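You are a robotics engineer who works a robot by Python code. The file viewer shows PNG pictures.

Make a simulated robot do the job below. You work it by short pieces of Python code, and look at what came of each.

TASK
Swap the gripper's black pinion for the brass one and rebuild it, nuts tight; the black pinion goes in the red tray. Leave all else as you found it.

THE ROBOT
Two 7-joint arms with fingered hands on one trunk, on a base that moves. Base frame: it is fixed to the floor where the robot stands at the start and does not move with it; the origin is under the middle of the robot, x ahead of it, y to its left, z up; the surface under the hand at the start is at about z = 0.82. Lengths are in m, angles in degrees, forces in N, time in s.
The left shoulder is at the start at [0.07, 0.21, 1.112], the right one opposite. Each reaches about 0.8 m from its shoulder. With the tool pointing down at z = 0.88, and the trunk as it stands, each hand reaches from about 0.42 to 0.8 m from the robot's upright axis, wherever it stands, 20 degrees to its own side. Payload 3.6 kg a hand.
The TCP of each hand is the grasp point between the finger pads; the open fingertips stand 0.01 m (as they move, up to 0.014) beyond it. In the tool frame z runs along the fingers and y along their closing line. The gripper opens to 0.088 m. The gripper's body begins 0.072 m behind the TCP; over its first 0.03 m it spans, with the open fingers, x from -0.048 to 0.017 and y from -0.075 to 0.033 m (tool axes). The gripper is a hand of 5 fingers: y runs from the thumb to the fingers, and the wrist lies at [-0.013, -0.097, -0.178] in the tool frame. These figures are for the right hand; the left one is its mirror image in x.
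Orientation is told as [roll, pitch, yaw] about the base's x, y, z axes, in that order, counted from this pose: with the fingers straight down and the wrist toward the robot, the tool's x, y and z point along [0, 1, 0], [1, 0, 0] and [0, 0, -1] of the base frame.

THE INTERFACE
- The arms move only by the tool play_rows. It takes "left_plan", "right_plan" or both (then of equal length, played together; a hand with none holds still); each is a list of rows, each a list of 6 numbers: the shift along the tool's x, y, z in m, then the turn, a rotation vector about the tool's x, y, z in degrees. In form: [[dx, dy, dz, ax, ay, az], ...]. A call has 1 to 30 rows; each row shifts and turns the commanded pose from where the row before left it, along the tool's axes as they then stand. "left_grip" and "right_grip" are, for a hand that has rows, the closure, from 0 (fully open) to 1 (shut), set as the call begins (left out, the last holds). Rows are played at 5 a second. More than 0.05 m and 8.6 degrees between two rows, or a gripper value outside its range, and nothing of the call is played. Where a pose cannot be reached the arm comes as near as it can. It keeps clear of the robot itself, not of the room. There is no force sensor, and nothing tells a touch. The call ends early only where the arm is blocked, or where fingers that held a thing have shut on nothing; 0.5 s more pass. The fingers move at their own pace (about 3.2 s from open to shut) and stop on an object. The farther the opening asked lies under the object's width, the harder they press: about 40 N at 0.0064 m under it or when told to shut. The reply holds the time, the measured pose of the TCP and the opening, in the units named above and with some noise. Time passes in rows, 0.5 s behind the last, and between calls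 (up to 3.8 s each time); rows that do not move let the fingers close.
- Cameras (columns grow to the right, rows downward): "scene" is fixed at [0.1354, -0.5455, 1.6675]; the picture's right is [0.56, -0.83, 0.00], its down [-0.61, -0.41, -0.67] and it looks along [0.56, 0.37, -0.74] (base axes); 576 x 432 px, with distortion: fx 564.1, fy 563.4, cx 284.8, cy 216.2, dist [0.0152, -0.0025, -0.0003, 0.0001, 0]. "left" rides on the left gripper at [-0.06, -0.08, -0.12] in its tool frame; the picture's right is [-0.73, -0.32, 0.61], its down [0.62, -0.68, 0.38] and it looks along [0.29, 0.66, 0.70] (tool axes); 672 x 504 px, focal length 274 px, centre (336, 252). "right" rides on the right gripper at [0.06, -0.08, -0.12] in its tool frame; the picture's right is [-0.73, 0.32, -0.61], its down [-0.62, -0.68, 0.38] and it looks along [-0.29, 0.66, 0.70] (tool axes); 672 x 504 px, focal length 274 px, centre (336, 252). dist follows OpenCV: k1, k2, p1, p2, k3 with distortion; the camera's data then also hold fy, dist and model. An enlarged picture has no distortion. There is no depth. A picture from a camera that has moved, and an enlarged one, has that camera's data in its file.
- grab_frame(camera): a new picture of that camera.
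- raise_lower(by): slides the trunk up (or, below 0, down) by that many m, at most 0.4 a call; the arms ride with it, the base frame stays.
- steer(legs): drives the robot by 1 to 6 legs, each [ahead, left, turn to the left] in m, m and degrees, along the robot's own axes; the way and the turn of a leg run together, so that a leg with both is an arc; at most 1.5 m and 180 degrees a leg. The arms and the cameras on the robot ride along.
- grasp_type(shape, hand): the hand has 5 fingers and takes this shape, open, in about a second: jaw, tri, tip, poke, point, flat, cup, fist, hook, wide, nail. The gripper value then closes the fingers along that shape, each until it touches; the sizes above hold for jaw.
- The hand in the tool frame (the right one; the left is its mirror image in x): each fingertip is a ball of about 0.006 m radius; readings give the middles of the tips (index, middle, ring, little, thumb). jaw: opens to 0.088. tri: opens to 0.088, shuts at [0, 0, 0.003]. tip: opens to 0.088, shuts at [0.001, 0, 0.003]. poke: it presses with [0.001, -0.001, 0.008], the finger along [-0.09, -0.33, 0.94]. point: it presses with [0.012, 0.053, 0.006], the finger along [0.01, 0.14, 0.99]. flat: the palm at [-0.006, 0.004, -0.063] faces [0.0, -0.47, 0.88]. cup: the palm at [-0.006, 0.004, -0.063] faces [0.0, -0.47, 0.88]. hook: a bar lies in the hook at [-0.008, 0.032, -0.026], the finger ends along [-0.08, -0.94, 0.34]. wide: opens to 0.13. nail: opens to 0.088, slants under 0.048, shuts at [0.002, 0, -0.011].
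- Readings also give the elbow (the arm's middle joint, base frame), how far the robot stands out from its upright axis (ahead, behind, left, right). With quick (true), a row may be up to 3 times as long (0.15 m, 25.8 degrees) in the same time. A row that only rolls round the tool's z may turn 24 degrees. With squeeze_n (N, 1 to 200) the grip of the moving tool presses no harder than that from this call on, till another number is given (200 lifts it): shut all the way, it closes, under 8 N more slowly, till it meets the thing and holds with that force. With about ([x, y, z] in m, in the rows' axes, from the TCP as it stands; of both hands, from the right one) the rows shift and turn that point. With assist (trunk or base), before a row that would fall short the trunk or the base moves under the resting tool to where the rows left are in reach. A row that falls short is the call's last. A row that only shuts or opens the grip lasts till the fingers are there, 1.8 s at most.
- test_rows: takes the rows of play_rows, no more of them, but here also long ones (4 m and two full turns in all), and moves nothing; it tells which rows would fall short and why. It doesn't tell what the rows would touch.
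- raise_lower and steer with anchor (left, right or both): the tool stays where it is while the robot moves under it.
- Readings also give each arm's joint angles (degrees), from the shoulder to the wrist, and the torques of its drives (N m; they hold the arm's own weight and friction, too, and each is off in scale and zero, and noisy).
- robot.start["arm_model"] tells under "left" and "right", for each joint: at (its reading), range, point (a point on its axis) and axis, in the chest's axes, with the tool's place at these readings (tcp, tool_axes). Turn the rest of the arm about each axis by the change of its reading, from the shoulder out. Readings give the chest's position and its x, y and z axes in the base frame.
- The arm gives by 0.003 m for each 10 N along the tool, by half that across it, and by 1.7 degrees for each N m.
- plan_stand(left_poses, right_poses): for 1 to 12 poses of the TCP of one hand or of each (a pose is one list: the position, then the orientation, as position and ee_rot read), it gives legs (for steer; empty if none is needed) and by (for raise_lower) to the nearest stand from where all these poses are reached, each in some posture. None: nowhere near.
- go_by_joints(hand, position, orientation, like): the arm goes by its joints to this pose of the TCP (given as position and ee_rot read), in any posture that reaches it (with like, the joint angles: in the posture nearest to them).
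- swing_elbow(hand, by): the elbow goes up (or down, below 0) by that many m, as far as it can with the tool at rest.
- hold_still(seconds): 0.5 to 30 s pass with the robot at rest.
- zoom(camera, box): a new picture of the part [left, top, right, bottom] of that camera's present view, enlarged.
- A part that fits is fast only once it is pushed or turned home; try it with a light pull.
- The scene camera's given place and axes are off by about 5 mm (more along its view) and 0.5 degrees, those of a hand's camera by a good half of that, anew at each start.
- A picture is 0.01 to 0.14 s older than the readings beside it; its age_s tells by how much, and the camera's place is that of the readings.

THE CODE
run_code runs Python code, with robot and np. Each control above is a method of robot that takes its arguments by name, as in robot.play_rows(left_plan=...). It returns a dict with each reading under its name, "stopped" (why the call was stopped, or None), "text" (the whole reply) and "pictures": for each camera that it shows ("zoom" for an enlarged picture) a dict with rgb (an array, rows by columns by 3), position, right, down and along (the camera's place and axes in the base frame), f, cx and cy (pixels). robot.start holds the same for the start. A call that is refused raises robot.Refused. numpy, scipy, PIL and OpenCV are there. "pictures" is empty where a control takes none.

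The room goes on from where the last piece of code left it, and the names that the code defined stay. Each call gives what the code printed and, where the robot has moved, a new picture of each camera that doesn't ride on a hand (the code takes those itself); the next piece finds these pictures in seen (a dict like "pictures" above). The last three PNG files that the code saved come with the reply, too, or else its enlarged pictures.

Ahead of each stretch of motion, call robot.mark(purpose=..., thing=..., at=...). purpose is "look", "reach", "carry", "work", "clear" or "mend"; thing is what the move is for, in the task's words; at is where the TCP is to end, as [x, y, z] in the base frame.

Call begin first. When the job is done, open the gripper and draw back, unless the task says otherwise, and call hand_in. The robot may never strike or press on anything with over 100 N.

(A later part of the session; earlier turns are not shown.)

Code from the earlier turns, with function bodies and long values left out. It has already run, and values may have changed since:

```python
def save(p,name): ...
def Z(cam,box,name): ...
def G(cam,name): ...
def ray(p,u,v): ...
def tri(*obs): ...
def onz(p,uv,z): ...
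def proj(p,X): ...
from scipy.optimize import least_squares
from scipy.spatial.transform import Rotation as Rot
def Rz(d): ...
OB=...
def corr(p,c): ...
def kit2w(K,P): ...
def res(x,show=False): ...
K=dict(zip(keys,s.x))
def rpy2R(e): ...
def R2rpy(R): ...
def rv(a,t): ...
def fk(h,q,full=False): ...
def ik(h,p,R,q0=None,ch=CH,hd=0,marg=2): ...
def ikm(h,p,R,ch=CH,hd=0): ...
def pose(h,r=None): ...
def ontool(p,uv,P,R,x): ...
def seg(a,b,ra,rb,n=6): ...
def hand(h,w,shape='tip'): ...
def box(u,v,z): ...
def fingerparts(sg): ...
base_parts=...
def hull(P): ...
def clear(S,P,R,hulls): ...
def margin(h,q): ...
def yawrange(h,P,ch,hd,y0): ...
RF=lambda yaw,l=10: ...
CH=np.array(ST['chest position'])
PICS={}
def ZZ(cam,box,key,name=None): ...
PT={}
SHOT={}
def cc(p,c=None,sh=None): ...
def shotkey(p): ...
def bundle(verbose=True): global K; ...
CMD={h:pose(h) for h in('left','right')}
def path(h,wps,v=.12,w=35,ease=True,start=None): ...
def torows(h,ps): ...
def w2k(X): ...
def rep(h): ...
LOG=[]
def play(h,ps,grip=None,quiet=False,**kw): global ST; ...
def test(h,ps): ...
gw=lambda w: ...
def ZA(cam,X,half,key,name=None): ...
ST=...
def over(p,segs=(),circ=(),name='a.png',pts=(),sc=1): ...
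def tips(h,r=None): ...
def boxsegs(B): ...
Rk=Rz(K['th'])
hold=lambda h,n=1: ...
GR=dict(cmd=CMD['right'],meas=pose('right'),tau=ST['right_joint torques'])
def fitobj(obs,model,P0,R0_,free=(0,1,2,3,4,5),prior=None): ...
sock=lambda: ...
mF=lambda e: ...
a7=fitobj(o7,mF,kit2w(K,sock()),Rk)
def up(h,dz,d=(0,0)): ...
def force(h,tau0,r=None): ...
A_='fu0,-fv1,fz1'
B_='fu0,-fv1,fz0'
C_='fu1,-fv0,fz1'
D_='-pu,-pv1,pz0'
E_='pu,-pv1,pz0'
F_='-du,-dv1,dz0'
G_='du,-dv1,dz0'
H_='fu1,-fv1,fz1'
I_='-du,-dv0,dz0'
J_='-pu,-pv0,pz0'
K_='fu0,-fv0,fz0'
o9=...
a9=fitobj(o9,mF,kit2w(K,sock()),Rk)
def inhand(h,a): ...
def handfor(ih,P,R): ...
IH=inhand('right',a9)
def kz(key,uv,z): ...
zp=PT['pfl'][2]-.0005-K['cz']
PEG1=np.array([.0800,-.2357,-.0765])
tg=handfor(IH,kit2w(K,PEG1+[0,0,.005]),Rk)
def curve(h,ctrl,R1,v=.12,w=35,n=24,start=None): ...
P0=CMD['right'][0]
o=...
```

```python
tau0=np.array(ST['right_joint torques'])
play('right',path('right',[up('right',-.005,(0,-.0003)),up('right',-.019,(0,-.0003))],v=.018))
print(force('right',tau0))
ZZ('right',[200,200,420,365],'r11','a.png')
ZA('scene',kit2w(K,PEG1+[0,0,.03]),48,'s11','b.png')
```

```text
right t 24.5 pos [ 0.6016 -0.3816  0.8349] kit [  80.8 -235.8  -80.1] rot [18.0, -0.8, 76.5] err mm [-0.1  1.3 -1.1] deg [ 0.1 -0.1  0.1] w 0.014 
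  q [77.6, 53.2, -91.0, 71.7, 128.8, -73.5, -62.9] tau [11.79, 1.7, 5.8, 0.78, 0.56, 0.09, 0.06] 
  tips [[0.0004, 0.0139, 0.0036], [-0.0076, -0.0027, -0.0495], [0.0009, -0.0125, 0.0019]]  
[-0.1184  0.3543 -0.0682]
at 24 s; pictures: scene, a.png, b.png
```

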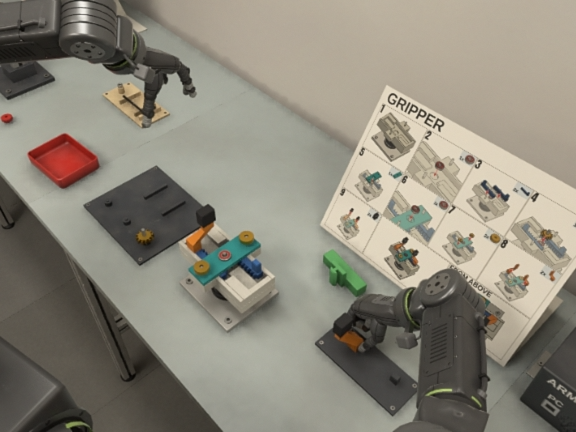

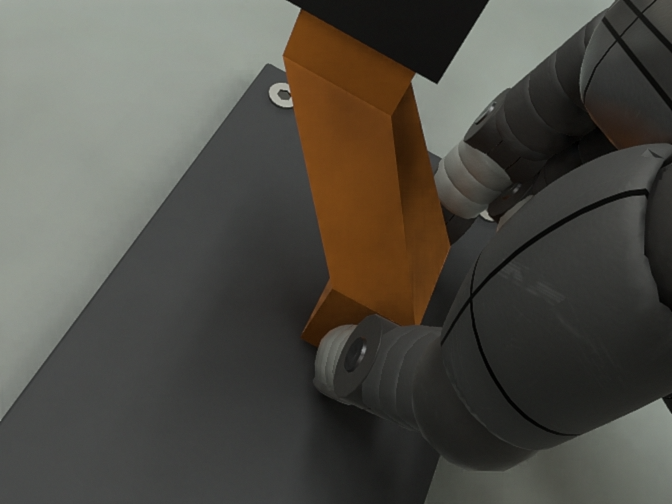

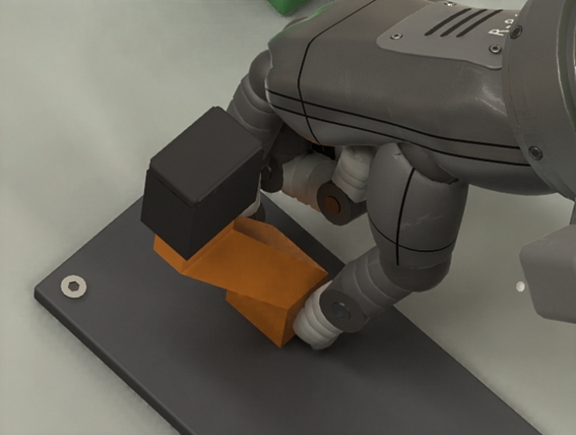

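```python
PARKR=dict(cmd=CMD['right'],meas=pose('right'))
def fingerat(c,sg): return [p-sock()*[sg,sg,1]+c for p in fingerparts(sg)]
def pathclear(h,ps,w,parts,shape='tip'):
    hs=[hull(p) for p in parts];S=hand(h,w,shape)
    c=np.array([clear(S,w2k(P),Rk.T@R,hs) for P,R in ps]);print('min clear mm',(c.min(0)*1e3).round(),'rows',c.argmin(0),len(ps));return c
RL=RF(90,-55)
robot.mark(purpose='clear',thing="gripper's right finger",at=up('right',.05,(.022,0))[0].tolist())
play('right',hold('right',1),grip=gw(.032))
p1=path('right',[up('right',.05,(.022,0))],v=.07)
p2=curve('right',[kit2w(K,(.115,-.236,.08)),kit2w(K,(-.09,-.12,.09)),kit2w(K,(-.068,.054,.040))],RL,v=.15,start=p1[-1])
c=pathclear('right',p1+p2,.032,fingerat(PEG1+[0,0,-.0145],1)+fingerparts(-1)+base_parts)
test('right',(p1+p2)[::-2][::-1])
ZA('scene',kit2w(K,PEG1+[0,0,.03]),48,'s12','b.png')
```

```text
right t 26.1 pos [ 0.6014 -0.3816  0.8349] kit [  80.6 -235.8  -80.1] rot [18.0, -0.7, 76.5] err mm [-0.3  1.3 -1.1] deg [-0.  -0.   0.1] w 0.0325 
  q [77.6, 53.1, -91.0, 71.6, 128.8, -73.6, -62.9] tau [11.43, 1.38, 4.98, 0.12, 0.38, 0.08, -0.03] 
  tips [[0.0011, 0.0179, 0.0031], [-0.0075, -0.0029, -0.0404], [0.001, -0.0236, 0.0025]]  
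min clear mm [ 5.  2. 12. 12. 27. 36. 45. 42. 40. 32. 17. 57. 11.] rows [ 0  1  0  0 19 19 16 16 19 19 19 13  0] 20
every row is in reach
right fingertips at the last pose, as now bent (base frame): [[0.531, -0.048, 0.952], [0.497, -0.061, 0.984], [0.498, -0.065, 0.999], [0.499, -0.066, 1.011], [0.521, -0.089, 0.953]]
at 26 s; pictures: scene, b.png
```

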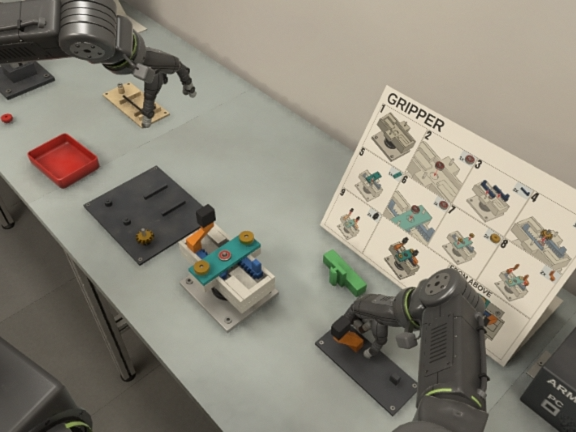

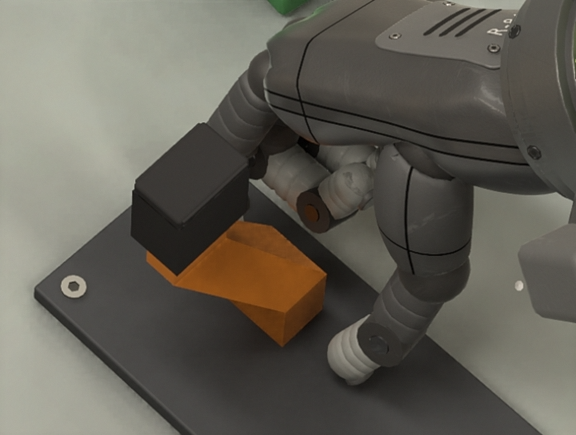

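```python
play('right',p1,quiet=True)
robot.mark(purpose='reach',thing="gripper's left finger",at=kit2w(K,(-.027,.054,.005)).tolist())
ZZ('right',[200,240,420,405],'r13')
play('right',p2)
ZZ('right',[170,150,410,330],'r14','a.png')
ZA('scene',kit2w(K,(-.03,.05,.03)),48,'s14','b.png')
ZA('scene',kit2w(K,PEG1+[0,-.03,.01]),64,'s14p','c.png')
```

```text
right t 31.2 pos [ 0.5256 -0.0623  0.9555] kit [-68.3  56.6  40.5] rot [-54.8, -0.1, 76.4] err mm [0.3 2.6 0.5] deg [0.1 0.2 0. ] w 0.0325 
  q [105.7, 13.9, -112.0, 132.7, 23.5, -76.9, 42.9] tau [10.29, 0.13, 4.8, -0.45, -0.5, -0.21, 0.07] 
  tips [[0.0002, 0.0217, 0.003], [-0.0075, -0.0029, -0.0404], [0.0002, -0.0233, 0.0029]]
at 31 s; pictures: scene, a.png, b.png, c.png
```

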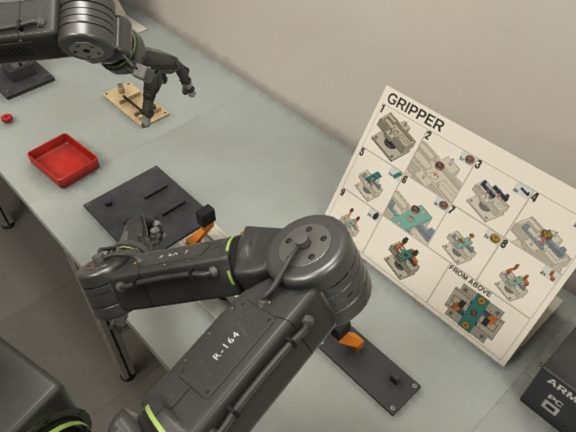

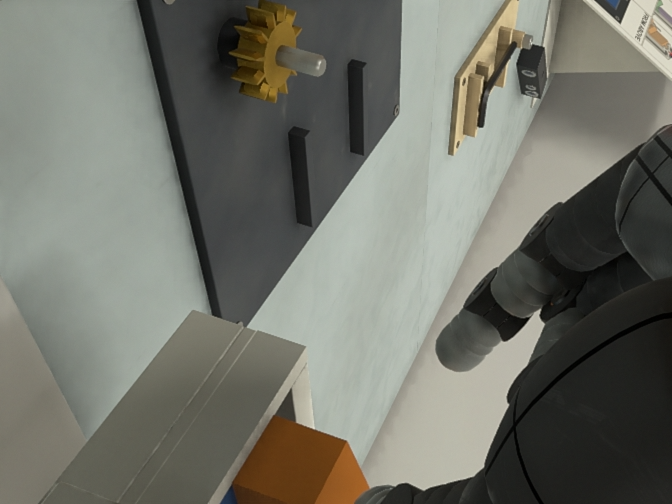

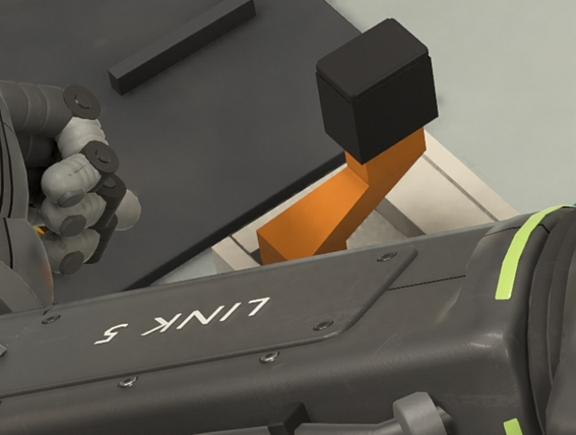

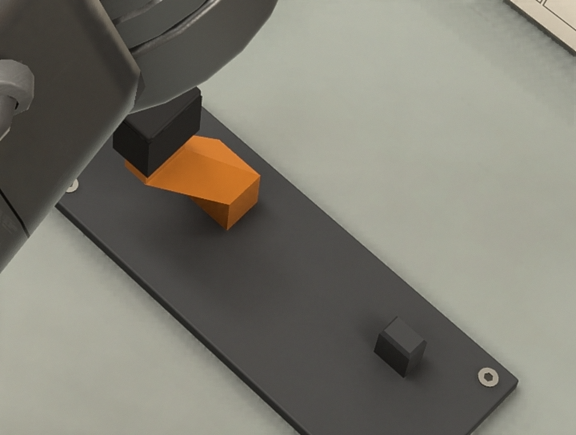

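```python
G('right','a.png')
ZZ('right',[100,240,452,504],'r14b','b.png')
ZZ('left',[520,300,672,504],'l14','c.png')
```

```text
at 31 s; pictures: a.png, b.png, c.png
```

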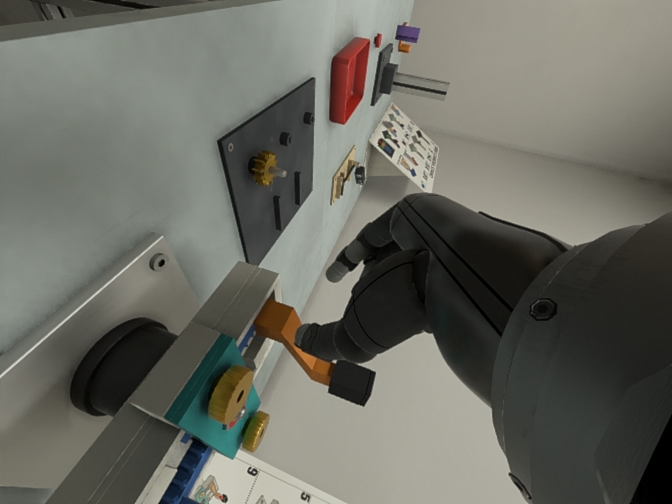

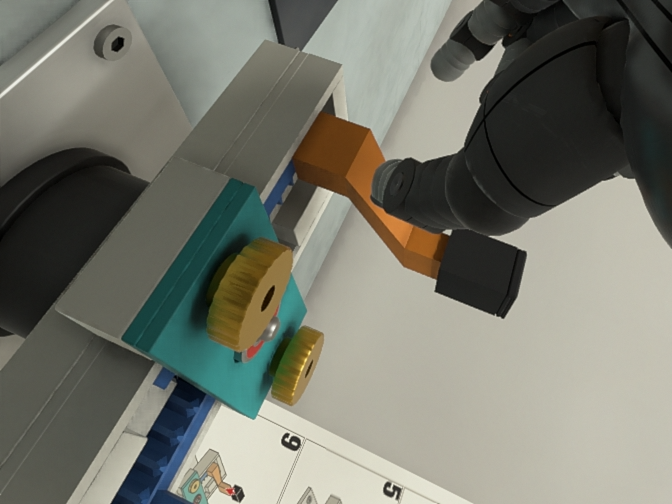

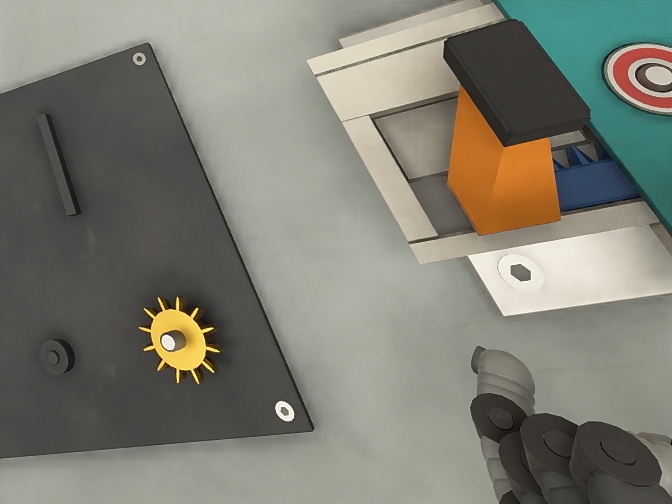

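```python
OB['r14b']=[('-a,b,0',253,187),('-a,-b,0',143,354),('a,-b,0',254,419),('-a,b,hz',230,177),('-a,-b,hz',122,338),('-hu,hv,hz',342,65),('-bu,bv,bz',117,44),('-n,0,hn',268,298),('n,0,hn',309,368)]
OB['r14']=[('brass',322,65),('-hu,hv,hz',306,346),('bfl',396,111)]
OB['r10']=[('pnl',260,142)];OB['s14p']=[('pfr',488,377),('peg2',405,333)]
OB['r9']=[('-n,0,hn',155,40),('-a,-b,0',47,100),('hu,hv,hz',498,72)]
Kold=dict(K);bundle();Rk=Rz(K['th']);RL=RF(90,-55)
RkL=Rk@Rz(180);sockL=lambda:sock()*[-1,-1,1]
o={'r14':[(H_,346,441),('fu1,-fv1,fz0',273,416),('fu1,-fv0,fz0',233,484)],'r14b':[(H_,369,127),('fu1,-fv1,fz0',322,112),('fu1,-fv0,fz0',294,157),(C_,345,176),('pu,-pv0,pz0',405,247),(J_,403,264)],'l14':[(H_,479,235),(C_,562,220)],'s14':[(H_,256,232),('du,-dv0,dz0',362,166),(I_,438,116),(G_,326,130)]}
aL=fitobj(o,mF,kit2w(K,sockL()),RkL,free=(0,1,2));print(w2k(aL[0]),w2k(pose('right')[0]))
```

```text
zr -a,-b,0 [-0.7 -3.3]
zr2 fu0,-fv0,fz1 [ 2.5 -5. ]
zr2 -du,-dv1,dz1 [-3.3 -0. ]
zr2 du,-dv1,dz1 [1.  5.6]
zr2 -du,-dv0,dz1 [ 0.3 -3.5]
zs1 -du,-dv1,dz0 [ 2.6 -0.1]
r3 -a,-b,0 [-1.3  2.7]
r3 -pu,-pv1,pz0 [-0.7 -3.3]
r3 pu,-pv1,pz0 [-1.   2.8]
r3 du,-dv1,dz0 [0.2 2.9]
r14b -a,-b,0 [ 4.6 -2.2]
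r14b -a,-b,hz [-2.9  0.7]
cost 126.8354253548932 448
{'cx': 0.578, 'cy': -0.1339, 'cz': 0.9168, 'th': -13.5536, 'a': 0.0616, 'b': 0.0208, 'n': 0.0479, 'hn': 0.0145, 'hs': 0.0075, 'hu': 0.0367, 'hv': 0.0849, 'hz': -0.0075, 'bu': 0.046, 'bv': 0.0559, 'bz': -0.0827, 'fu0': 0.0156, 'fu1': 0.0319, 'fv0': 0.0452, 'fv1': 0.0653, 'fz0': -0.0071, 'fz1': 0.0133, 'pu': 0.0098, 'pv0': 0.0372, 'pv1': 0.0476, 'pz0': 0.0392, 'du': 0.0131, 'dv0': 0.0341, 'dv1': 0.0506, 'dz0': 0.0534, 'dz1': 0.0777, 'sl': -0.0004}
sd [0.0005 0.0005 0.0006 0.0919]
{'scene': array([0.0008, 0.0007, 0.0026, 0.0019, 0.0039, 0.0001]), 'left': array([ 0.0024, -0.001 , -0.0005, -0.0016,  0.0011,  0.003 ]), 'right': array([ 0.0012,  0.0017, -0.0046,  0.005 ,  0.0043, -0.0051])}
{'bfl': array([0.7408, 0.1923, 0.8269]), 'bfr': array([0.6954, 0.0048, 0.827 ]), 'bnl': array([0.582 , 0.2311, 0.8269]), 'bnr': array([0.5367, 0.0431, 0.8269]), 'brass': array([0.5745, 0.0639, 0.8627]), 'peg1': array([ 0.6004, -0.3805,  0.8411]), 'peg2': array([ 0.5808, -0.4629,  0.8411]), 'pfl': array([ 0.6266, -0.3437,  0.8269]), 'pfr': array([ 0.5902, -0.4933,  0.8269]), 'pnr': array([ 0.5378, -0.4804,  0.8269]), 'postA': array([0.5904, 0.1296, 0.8382]), 'postB': array([0.6066, 0.1972, 0.8382]), 'pnl': array([ 0.5741, -0.3309,  0.827 ])}
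shift mm [-0.5 -0.7  0.3] rot [0. 0. 0.] sd [0.2 0.1 0.2] [0. 0. 0.] rms 1.6
[-0.0243  0.0546 -0.0068] [-0.0677  0.0573  0.0387]
at 31 s; pictures: none, as the robot has not moved
```

```python
ps=path('right',[(kit2w(K,(-.0272,.0540,.0040)),RL)],v=.04)
c=pathclear('right',ps,.030,fingerparts(-1)+base_parts)
play('right',ps,grip=gw(.029))
ZZ('right',[200,220,420,385],'r15','a.png')
ZZ('left',[560,330,672,460],'l15','b.png')
ZA('scene',kit2w(K,(-.03,.05,.03)),48,'s15','c.png')
```

```text
min clear mm [ 4. -0. 13. 10.  4.  3.  6. 51. 89.] rows [7 6 7 7 7 7 7 7 7] 8
right t 34.0 pos [ 0.5632 -0.0747  0.9194] kit [-28.2  54.1   2.6] rot [-54.8, 0.0, 76.4] err mm [-1.   0.3 -1.4] deg [ 0.   0.2 -0. ] w 0.0263 
  q [104.1, 15.7, -119.2, 126.6, 16.5, -68.8, 44.9] tau [10.82, 0.28, 5.16, -0.19, -0.46, -0.15, 0.02] 
  tips [[0.0004, 0.0199, 0.0038], [-0.0065, -0.0038, -0.0389], [0.0003, -0.0205, 0.003]]
at 34 s; pictures: scene, a.png, b.png, c.png
```

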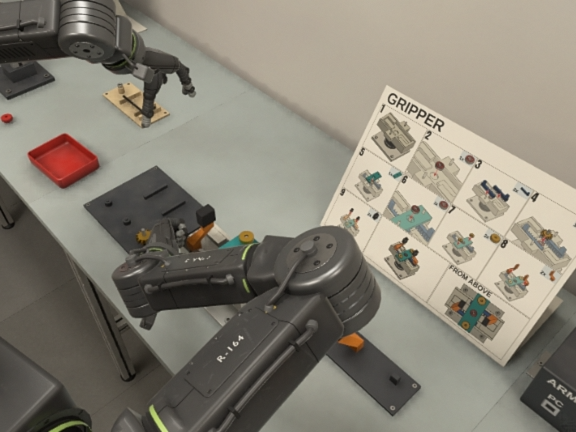

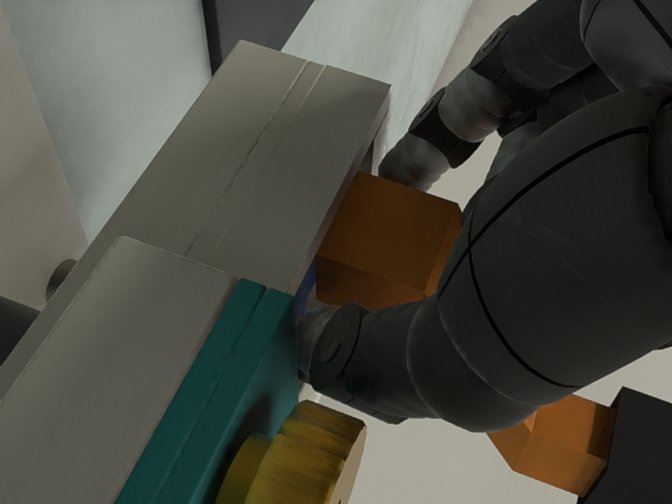

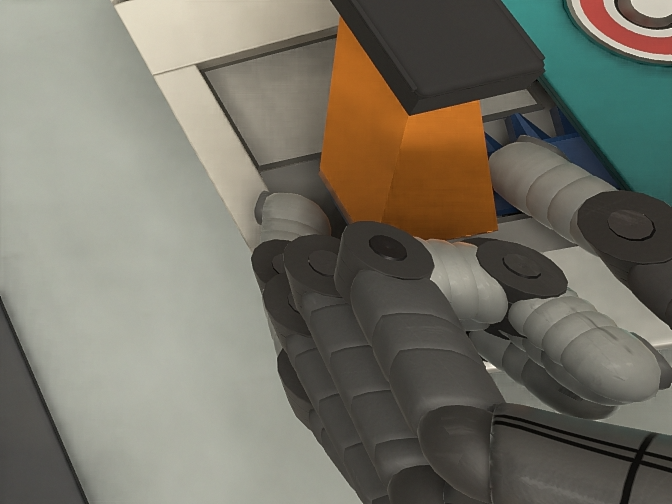

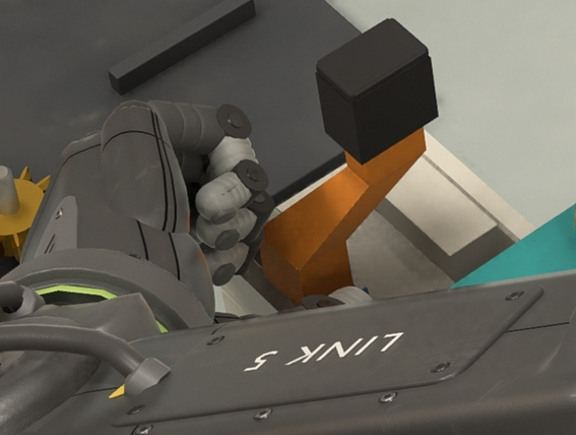

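```python
play('right',[up('right',.0008,(.0012,0))]*2,grip=1,squeeze_n=30)
GL=dict(cmd=CMD['right'],meas=pose('right'),tau=ST['right_joint torques'])
ZZ('right',[200,220,420,385],'r16','a.png')
if ST['right_width']>.009:
    robot.mark(purpose='work',thing="gripper's left finger",at=up('right',.03)[0].tolist())
    p1=path('right',[up('right',.006)],v=.012,ease=False)
    play('right',p1+path('right',[up('right',.032)],v=.03,start=p1[-1]))
    print(force('right',GL['tau']))
ZZ('right',[210,230,450,410],'r17','b.png')
ZZ('left',[560,330,672,460],'l17','c.png')
ZA('scene',kit2w(K,(-.03,.05,.05)),48,'s17','a.png')
```

```text
right t 35.0 pos [ 0.567  -0.0731  0.9204] kit [-24.9  56.5   3.6] rot [-54.8, 0.0, 76.4] err mm [ 1.6  2.2 -1.2] deg [ 0.   0.2 -0. ] w 0.0127 
  q [104.3, 15.8, -119.2, 126.4, 16.6, -68.3, 44.6] tau [10.89, 0.48, 5.22, 0.02, -0.6, -0.19, 0.04] 
  tips [[0.0003, 0.013, 0.0028], [-0.007, -0.0034, -0.0422], [0.0006, -0.0144, 0.0034]]  
right t 37.3 pos [ 0.5648 -0.076   0.9523] kit [-26.4  53.2  35.5] rot [-54.8, 0.1, 76.4] err mm [-0.6 -0.7 -1.3] deg [-0.1  0.2 -0. ] w 0.011 
  q [109.5, 17.0, -116.6, 128.1, 22.8, -67.0, 43.1] tau [10.84, 0.95, 5.2, -0.94, -0.59, -0.13, -0.04] 
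  tips [[-0.0003, 0.0139, 0.0035], [-0.0068, -0.0021, -0.0489], [-0.0003, -0.0121, 0.0013]]  
[ 2.2895  1.8417 -1.526 ]
at 37 s; pictures: scene, b.png, c.png, a.png
```

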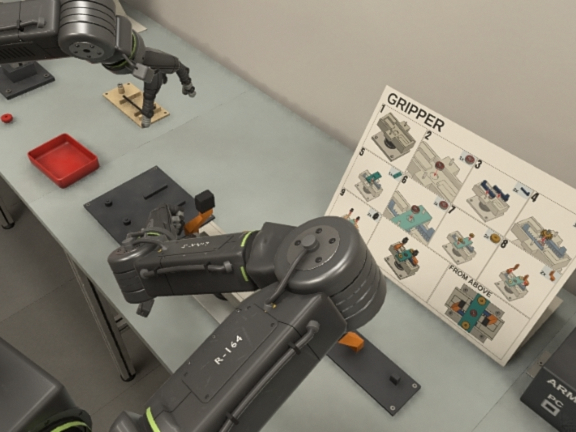

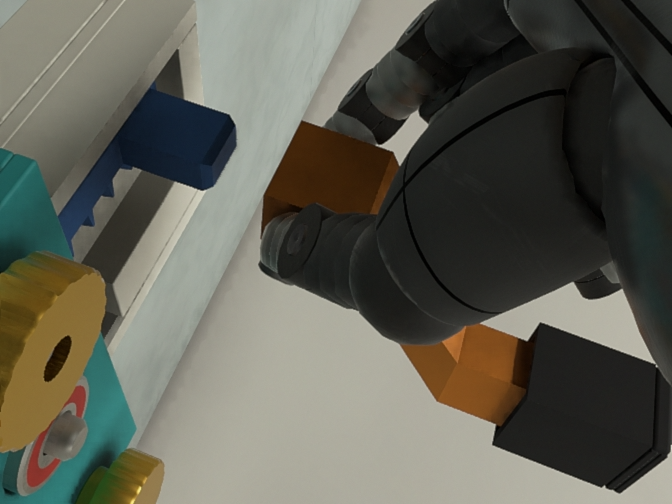

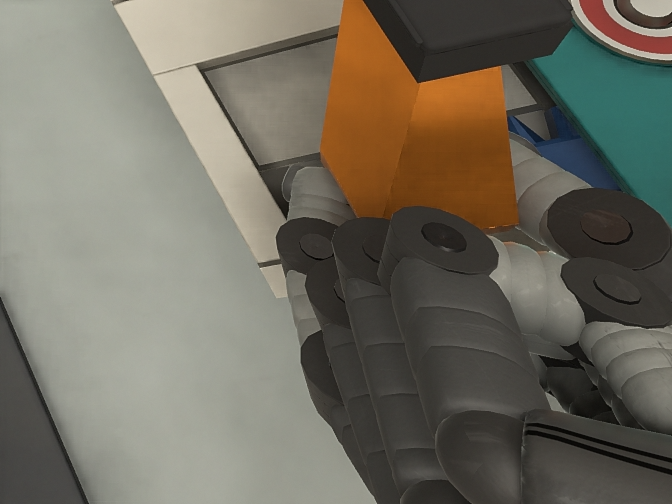

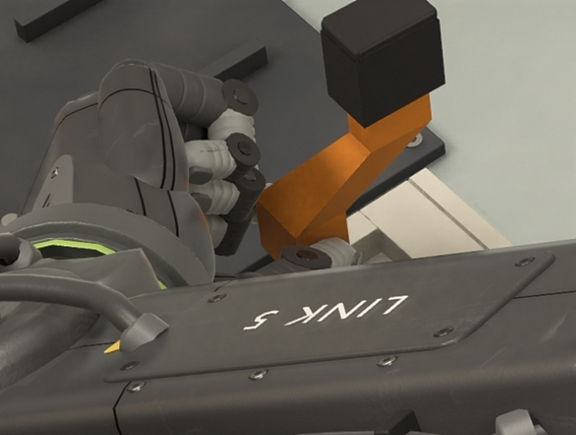

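```python
o={'r17':[(H_,393,152),('fu1,-fv1,fz0',302,121),('fu1,-fv0,fz0',264,195),('pu,-pv0,pz0',457,362),(J_,438,401),(I_,493,445),(G_,541,323),('du,-dv0,dz0',527,391)],'l17':[(C_,520,225),(A_,320,152)],'s17':[(H_,258,194),('du,-dv0,dz0',364,128),(I_,445,84),(G_,327,94),('pu,-pv0,pz0',370,152),(J_,432,121)]}
a=fitobj(o,mF,kit2w(K,sockL()),RkL);IH=inhand('right',a);print(IH[0]);T=tips('right');print([(a[1].T@(t-a[0])*1e3).round(1) for t in(T[0],T[4])])
PEG1=w2k(PT['peg1']);PEG2=w2k(PT['peg2']);print(PEG1,PEG2)
tg=handfor(IH,kit2w(K,PEG2+[0,0,.005]),RkL);print(R2rpy(tg[1]))
ps=curve('right',[kit2w(K,(-.07,.04,.085)),kit2w(K,(-.10,-.2,.09)),tg[0]+Rk@[-.03,-.03,.16],tg[0]],tg[1],v=.14)
c=pathclear('right',ps,.014,fingerat(PEG1+[-.005,0,-.0145],1)+base_parts);test('right',ps)
print(np.array([w2k(P+R@IH[0]) for P,R in ps]).T.round(3))
```

```text
shift mm [-2.  -0.8 32.8] rot [-2.4  4.1 -2.4] sd [0.2 0.2 0.1] [0.3 0.3 0.4] rms 3.2
[0.0077 0.0012 0.0062]
[array([ -1.3, -12.4,   8.7]), array([-0.5, 13.7,  8.8])]
[ 0.0796 -0.2345 -0.0757] [ 0.0799 -0.3192 -0.0757]
[-58.9091  -2.2626  78.903 ]
min clear mm [44. 48. 55. 41. 45. 37. 22. 58. 23.] rows [19 19 15 14  0  0  0  0 19] 20
right hand would fall short: row 4, 5, 6, 7, 8, 9, 10, 11, 12, 13 (row 4: joint 4 at its end (1 is at the shoulder); short by 0.011 m and 0.0 degrees; another posture of the arm reaches the last pose; with assist the robot looks for a place from which the rows are in reach)
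right fingertips at the last pose, as now bent (base frame): [[0.586, -0.451, 0.854], [0.541, -0.46, 0.887], [0.543, -0.465, 0.901], [0.544, -0.466, 0.911], [0.579, -0.476, 0.854]]
[[-0.034 -0.045 -0.052 -0.055 -0.056 -0.055 -0.052 -0.048 -0.042 -0.034
  -0.024 -0.014 -0.001  0.013  0.028  0.043  0.057  0.069  0.077  0.08 ]
 [ 0.049  0.028  0.003 -0.023 -0.05  -0.077 -0.104 -0.13  -0.157 -0.183
  -0.208 -0.232 -0.255 -0.276 -0.294 -0.309 -0.319 -0.322 -0.321 -0.319]
 [ 0.036  0.048  0.055  0.061  0.065  0.067  0.069  0.069  0.069  0.067
   0.064  0.06   0.053  0.043  0.03   0.013 -0.008 -0.032 -0.058 -0.071]]
at 37 s; pictures: scene
```

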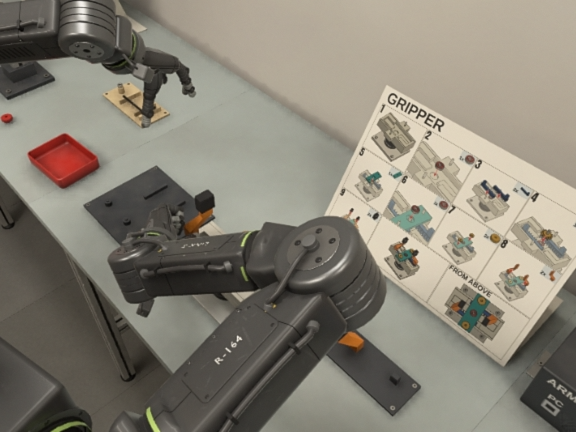

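```python
ps=curve('right',[kit2w(K,(-.01,.03,.075)),kit2w(K,(.07,-.2,.08)),tg[0]+Rk@[0,-.03,.16],tg[0]],tg[1],v=.14)
c=pathclear('right',ps,.014,fingerat(PEG1+[-.005,0,-.0145],1)+base_parts)
def ok(h,ps):
    t=robot.test_rows(**{h+'_plan':torows(h,ps if len(ps)<=30 else ps[::-2][::-1])})['text'];good=t.startswith('every row')
    if not good:print(t)
    return good
if ok('right',ps) and c.min()>.01:
    robot.mark(purpose='carry',thing="gripper's left finger",at=(tg[0]-[0,0,.019]).tolist())
    play('right',ps)
    ZZ('right',[210,230,450,410],'r18','a.png')
    ZA('scene',kit2w(K,PEG2+[0,0,.04]),48,'s18','b.png')
```

```text
min clear mm [44. 48. 55. 42. 44. 37. 22. 35. 23.] rows [18 18 14 13  0  0  0  1 18] 19
right hand would fall short: row 19 (row 19: joint 3, 5 at its end (1 is at the shoulder); short by 0.009 m and 0.0 degrees; another posture of the arm reaches the last pose; with assist the robot looks for a place from which the rows are in reach)
right fingertips at the last pose, as now bent (base frame): [[0.585, -0.451, 0.854], [0.541, -0.46, 0.887], [0.543, -0.465, 0.901], [0.544, -0.466, 0.911], [0.579, -0.476, 0.854]]
at 37 s; pictures: scene
```

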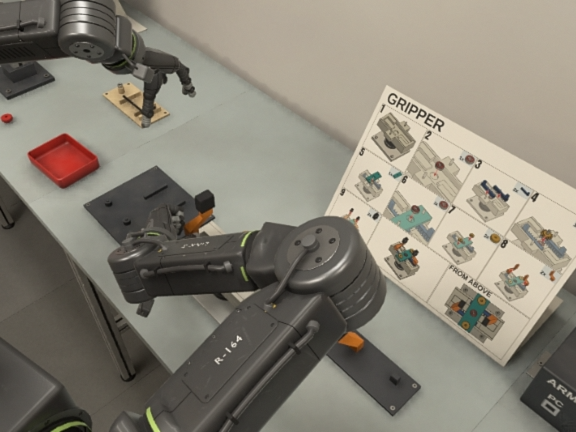

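```python
def sim(h,ps,q=None):
    q=np.array(q if q is not None else ST[h+'_joint angles'],float);out=[]
    for P,R in ps:
        for it in range(12):
            x,Rt,Pj,A=fk(h,q,True);J=np.vstack([np.cross(A,x-Pj).T,A.T*.3]);e=np.r_[P-CH-x,.3*Rot.from_matrix(R@Rt.T).as_rotvec()]
            q=q+.5*np.degrees(J.T@np.linalg.solve(J@J.T+1e-5*np.eye(6),e))
        out.append(np.r_[q,(Pj[3]+CH)*100])
    return np.array(out).round()
print(sim('right',ps)[::2])
dn=[(tg[0]-[0,0,.01],tg[1]),(tg[0]-[0,0,.022],tg[1])]
for nm,ctrl in[('low',[kit2w(K,(0,.03,.06)),kit2w(K,(.0,-.2,.05)),tg[0]+Rk@[-.05,-.03,.09],tg[0]]),('far',[kit2w(K,(.02,.03,.07)),kit2w(K,(.14,-.2,.06)),tg[0]+Rk@[.02,-.01,.14],tg[0]])]:
    p_=curve('right',ctrl,tg[1],v=.14);print(nm,ok('right',p_+dn));pathclear('right',p_,.014,fingerat(PEG1+[-.005,0,-.0145],1)+base_parts)
for sd in([60,70,-80,110,70,-20,-60],[20,70,-40,110,70,-20,-60]):print(ik('right',*dn[-1],sd,CH))
```

```text
[[ 110.   19. -117.  129.   23.  -65.   42.   44.  -41.  121.]
 [ 114.   30. -120.  134.   21.  -60.   39.   42.  -46.  121.]
 [ 118.   42. -124.  137.   19.  -53.   35.   38.  -52.  121.]
 [ 122.   55. -130.  139.   18.  -44.   28.   34.  -57.  120.]
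 [ 129.   67. -138.  139.   20.  -34.   17.   28.  -60.  118.]
 [ 141.   78. -150.  136.   30.  -24.   -1.   23.  -63.  116.]
 [ 160.   96. -165.  132.   62.  -26.  -46.   18.  -64.  108.]
 [ 150.  106. -155.  126.   81.  -27.  -74.   15.  -63.  104.]
 [ 149.  109. -161.  120.   90.  -22.  -91.   14.  -62.  102.]
 [ 154.  111. -172.  117.   93.  -18.  -99.   14.  -62.  100.]]
right hand would fall short: row 7, 8 (row 7: joint 4 at its end (1 is at the shoulder); short by 0.009 m and 0.0 degrees; another posture of the arm reaches the last pose; with assist the robot looks for a place from which the rows are in reach)
right fingertips at the last pose, as now bent (base frame): [[0.586, -0.451, 0.832], [0.541, -0.46, 0.865], [0.543, -0.465, 0.879], [0.544, -0.466, 0.889], [0.579, -0.476, 0.832]]
low False
min clear mm [44. 48. 36. 16. 41. 34. 19. 27. 23.] rows [17 17 13 12  0  0  0  4 17] 18
right hand would fall short: row 19, 20, 21 (row 19: joint 3, 5 at its end (1 is at the shoulder); short by 0.011 m and 0.0 degrees; another posture of the arm reaches the last pose; with assist the robot looks for a place from which the rows are in reach)
right fingertips at the last pose, as now bent (base frame): [[0.585, -0.451, 0.832], [0.541, -0.46, 0.865], [0.543, -0.465, 0.879], [0.544, -0.466, 0.889], [0.579, -0.476, 0.832]]
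far False
min clear mm [44. 48. 46. 31. 42. 34. 19. 26. 23.] rows [18 18 14 14  0  0  0  1 18] 19
(array([ 10.7682,  87.433 , -44.8429, 114.1263,  64.9448,   6.6363,
       -61.4319]), np.float64(1.8157785045883046e-06))
(array([ 10.769 ,  87.433 , -44.8437, 114.1263,  64.945 ,   6.6364,
       -61.4321]), np.float64(1.8158811287012797e-06))
at 37 s; pictures: scene
```

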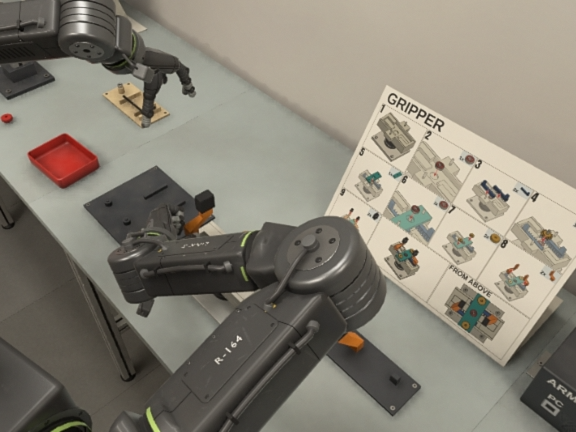

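```python
done=False
for nm,ctrl in[('low2',[kit2w(K,(.01,.03,.06)),kit2w(K,(.035,-.2,.05)),tg[0]+Rk@[-.05,-.03,.09],tg[0]]),('low3',[kit2w(K,(.02,.03,.06)),kit2w(K,(.05,-.2,.05)),tg[0]+Rk@[-.05,-.03,.09],tg[0]])]:
    p_=curve('right',ctrl,tg[1],v=.13);g=ok('right',p_+dn);print(nm,g);c=pathclear('right',p_,.014,fingerat(PEG1+[-.005,0,-.0145],1)+base_parts)
    print(np.array([w2k(P+R@IH[0]) for P,R in p_]).T.round(3))
    if g and c.min()>.013:
        robot.mark(purpose='carry',thing="gripper's left finger",at=(tg[0]-[0,0,.019]).tolist())
        play('right',p_);PL_out=p_
        ZZ('right',[210,230,450,410],'r18','a.png')
        ZA('scene',kit2w(K,PEG2+[0,0,.04]),48,'s18','b.png');break
```

```text
low2 True
min clear mm [44. 48. 36. 17. 41. 33. 18. 25. 23.] rows [18 18 14 13  0  0  0  2 18] 19
[[-0.018 -0.008 -0.001  0.005  0.01   0.014  0.017  0.021  0.024  0.027
   0.03   0.034  0.037  0.041  0.046  0.053  0.063  0.074  0.08 ]
 [ 0.046  0.024  0.    -0.024 -0.049 -0.073 -0.098 -0.122 -0.147 -0.172
  -0.196 -0.22  -0.244 -0.268 -0.29  -0.308 -0.32  -0.322 -0.319]
 [ 0.031  0.036  0.038  0.039  0.039  0.038  0.037  0.035  0.033  0.03
   0.026  0.021  0.014  0.006 -0.004 -0.019 -0.038 -0.06  -0.071]]
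right t 42.4 pos [ 0.5787 -0.4653  0.8552] kit [  78.4 -322.   -61.6] rot [-58.8, -2.4, 78.7] err mm [-0.5 -1.1 -0.6] deg [ 0.2  0.1 -0.2] w 0.011 
  q [62.9, 90.9, -94.5, 116.9, 64.2, 5.3, -57.9] tau [5.24, 3.98, 5.4, 0.81, 0.08, 0.73, 0.02] 
  tips [[-0.0003, 0.0139, 0.0035], [-0.0068, -0.0021, -0.0489], [-0.0003, -0.0121, 0.0013]]
at 42 s; pictures: scene, a.png, b.png
```

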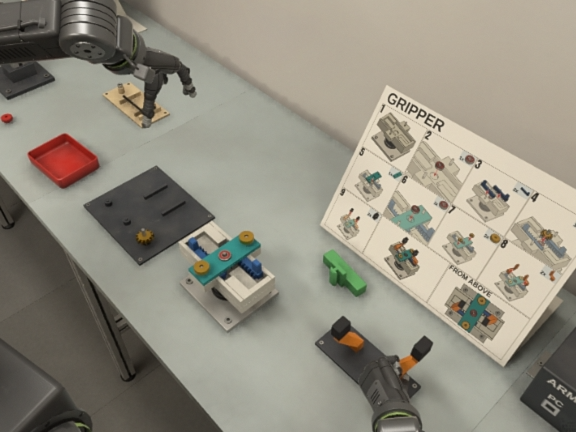

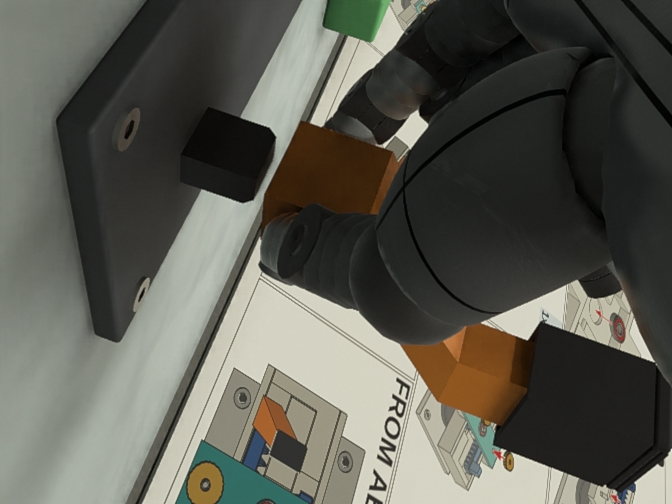

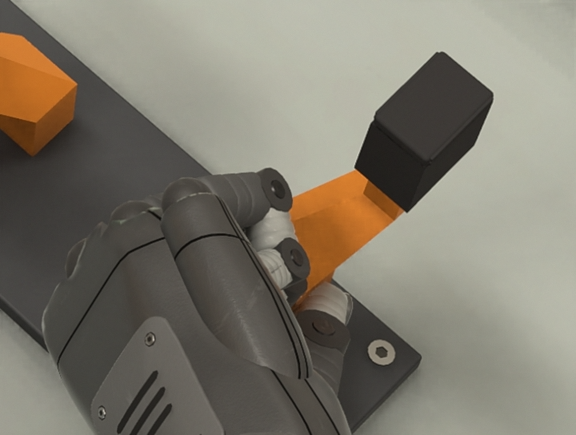

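```python
o={'r18':[(H_,393,152),('fu1,-fv1,fz0',303,122),('fu1,-fv0,fz0',264,195),('pu,-pv0,pz0',458,361),(J_,439,401),(I_,494,444),(G_,542,321),('du,-dv0,dz0',528,389)],'s18':[('du,-dv0,dz0',408,212),(G_,355,167),('pu,-pv0,pz0',395,221),(E_,362,192)]}
a=fitobj(o,mF,kit2w(K,PEG2),RkL)
mP=lambda e:np.array(e)*[.00475,.007,.0145]
pg=fitobj({'r18':[((-1,1,-1),210,107),((-1,-1,-1),181,154),((1,-1,-1),181,181)],'s14p':[((-1,1,-1),374,352),((-1,-1,-1),404,377)]},mP,kit2w(K,PEG2),Rk,free=(0,1,2))
P,R=pose('right');print((w2k(P+R@IH[0])-PEG2)*1e3)
sg_=boxsegs([a[0]+a[1]@(x-sock()) for x in fingerparts(1)[0]])+boxsegs([a[0]+a[1]@(x-sock()) for x in fingerparts(1)[3]])+boxsegs([pg[0]+Rk@mP(x) for x in box((-1,1),(-1,1),(-1,0))])
over(PICS['r18'],sg_,name='a.png');over(PICS['s18'],sg_,name='b.png')
```

```text
shift mm [2.5 0.2 4. ] rot [ 2.  -2.7 -0.8] sd [0.6 0.5 0.1] [0.5 0.6 0.6] rms 1.8
shift mm [-0.3 -0.4 -0.8] rot [0. 0. 0.] sd [0.4 0.3 0.2] [0. 0. 0.] rms 0.7
[-0.2518 -1.1594  4.4095]
at 42 s; pictures: a.png, b.png
```

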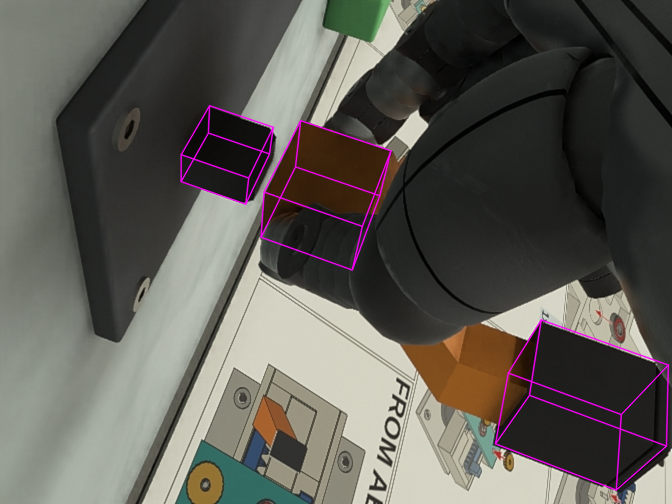

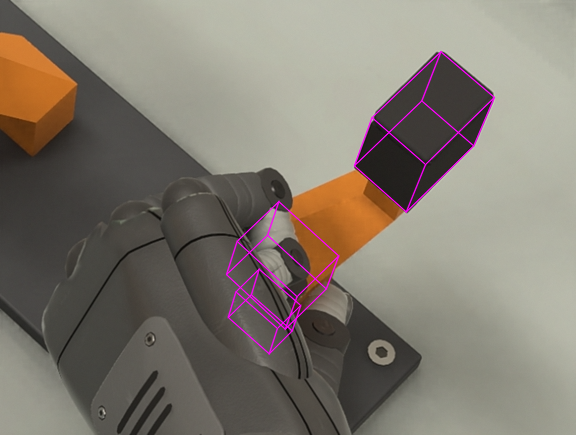

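```python
def fitin(h,sets,model,ih0,free=(0,1,2,3,4,5),show=True):
    def un(x):
        y=np.zeros(6);y[list(free)]=x;return ih0[0]+y[:3],Rot.from_rotvec(y[3:]).as_matrix()@ih0[1]
    def f(x,sh=False):
        t,Ri=un(x);r=[]
        for (P,R),obs in sets:
            for k,ob in obs.items():
                p=cc(PICS[k])
                for e,u,v in ob:
                    d=proj(p,P+R@(t+Ri@model(e)))-(u,v);r+=list(d)
                    if sh and abs(d).max()>3:print(k,e,d.round(1))
        return np.array(r)
    s=least_squares(f,np.zeros(len(free)),x_scale='jac',loss='soft_l1',f_scale=2);f(s.x,show);return un(s.x)
o17={'r17':[(H_,393,152),('fu1,-fv1,fz0',302,121),('fu1,-fv0,fz0',264,195),('pu,-pv0,pz0',457,362),(J_,438,401),(I_,493,445),(G_,541,323),('du,-dv0,dz0',527,391)],'l17':[(C_,520,225),(A_,320,152)],'s17':[(H_,258,194),('du,-dv0,dz0',364,128),(I_,445,84),(G_,327,94),('pu,-pv0,pz0',370,152),(J_,432,121)]}
IH2=fitin('right',[(pose('right',LOG[-2][2]),o17),(pose('right'),o)],mF,IH)
print((w2k(P+R@IH2[0])-PEG2)*1e3,Rot.from_matrix(Rk.T@R@IH2[1]@Rz(180)).as_rotvec(degrees=True))
print([(IH2[1].T@(np.array(ST['right_fingertips'][i])-IH2[0])*1e3).round(1) for i in(0,4)])
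a=(P+R@IH2[0],R@IH2[1])
sg_=boxsegs([a[0]+a[1]@(x-sock()) for x in fingerparts(1)[0]])+boxsegs([a[0]+a[1]@(x-sock()) for x in fingerparts(1)[3]])
over(PICS['r18'],sg_,name='a.png',sc=1.5);over(PICS['s18'],sg_,name='b.png',sc=1.5)
```

```text
r17 fu1,-fv1,fz0 [-3.2  2. ]
r17 fu1,-fv0,fz0 [-1.8  3. ]
r17 pu,-pv0,pz0 [0.3 5.8]
r17 du,-dv0,dz0 [ 2.  11.6]
l17 fu1,-fv0,fz1 [-7.9  1. ]
l17 fu0,-fv1,fz1 [-5.8  1.2]
s17 fu1,-fv1,fz1 [-4.8  6.8]
r18 fu1,-fv1,fz0 [-0.8 -3.4]
r18 -du,-dv0,dz0 [ 0.1 -3.1]
r18 du,-dv0,dz0 [2.7 7.7]
[ 0.6128 -0.6282  4.3591] [ 1.5046 -1.2194  0.5809]
[array([ -0.8, -12.1,   8.5]), array([ 0.3, 14. ,  9.2])]
at 42 s; pictures: a.png, b.png
```

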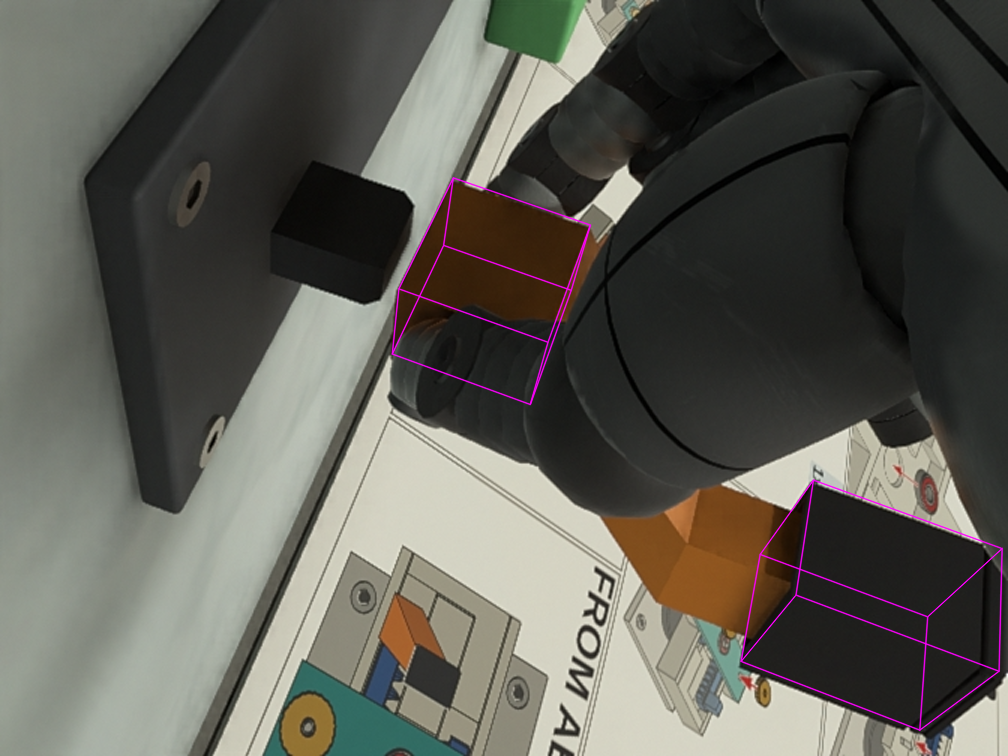

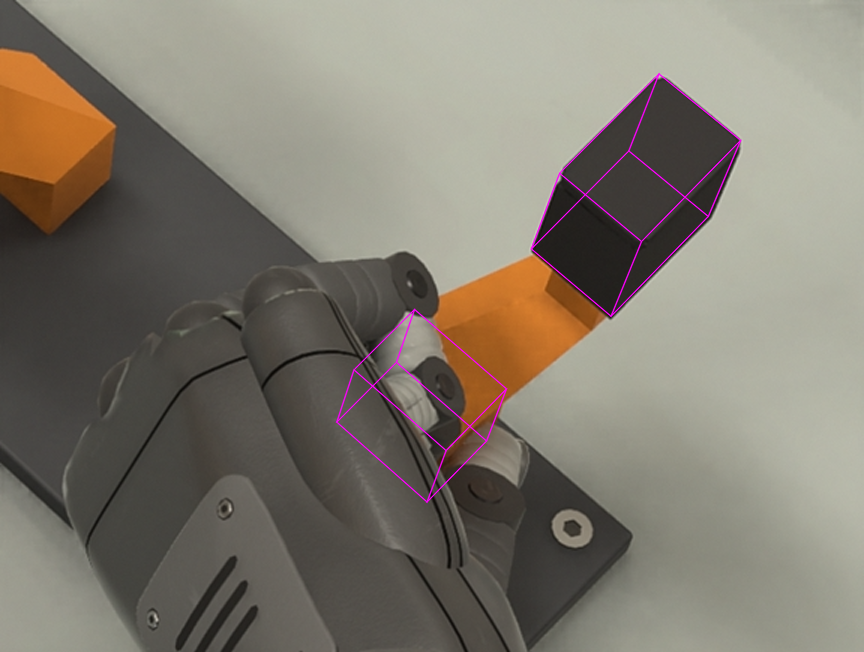

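```python
print(cc(PICS['r18'])['position'])
tau0=np.array(ST['right_joint torques'])
t1=handfor(IH2,kit2w(K,PEG2+[-.0004,-.0002,.000]),RkL);t2=(t1[0]-[0,0,.0135],t1[1])
print('camera z at end',(t2[0]+t2[1]@[.06,-.085,-.128])[2])
play('right',path('right',[t1,t2],v=.018))
print(force('right',tau0))
ZZ('right',[210,230,450,410],'r19','a.png')
ZA('scene',kit2w(K,PEG2+[0,0,.04]),48,'s19','b.png')
```

```text
[ 0.4291 -0.5216  0.8654]
camera z at end 0.8541423067688747
right t 44.2 pos [ 0.577  -0.4652  0.8366] kit [  76.7 -322.3  -80.2] rot [-57.6, -1.2, 78.1] err mm [-1.1 -0.8 -0.8] deg [ 0.2 -0.1  0. ] w 0.0118 
  q [61.5, 89.3, -95.3, 115.8, 78.0, 5.5, -72.5] tau [4.4, 5.08, 4.91, 0.4, 0.1, 0.59, -0.03] 
  tips [[0.0, 0.0149, 0.003], [-0.0068, -0.0021, -0.0489], [0.0001, -0.0108, 0.0026]]  
[-1.8381 -2.1177  0.4983]
at 44 s; pictures: scene, a.png, b.png
```

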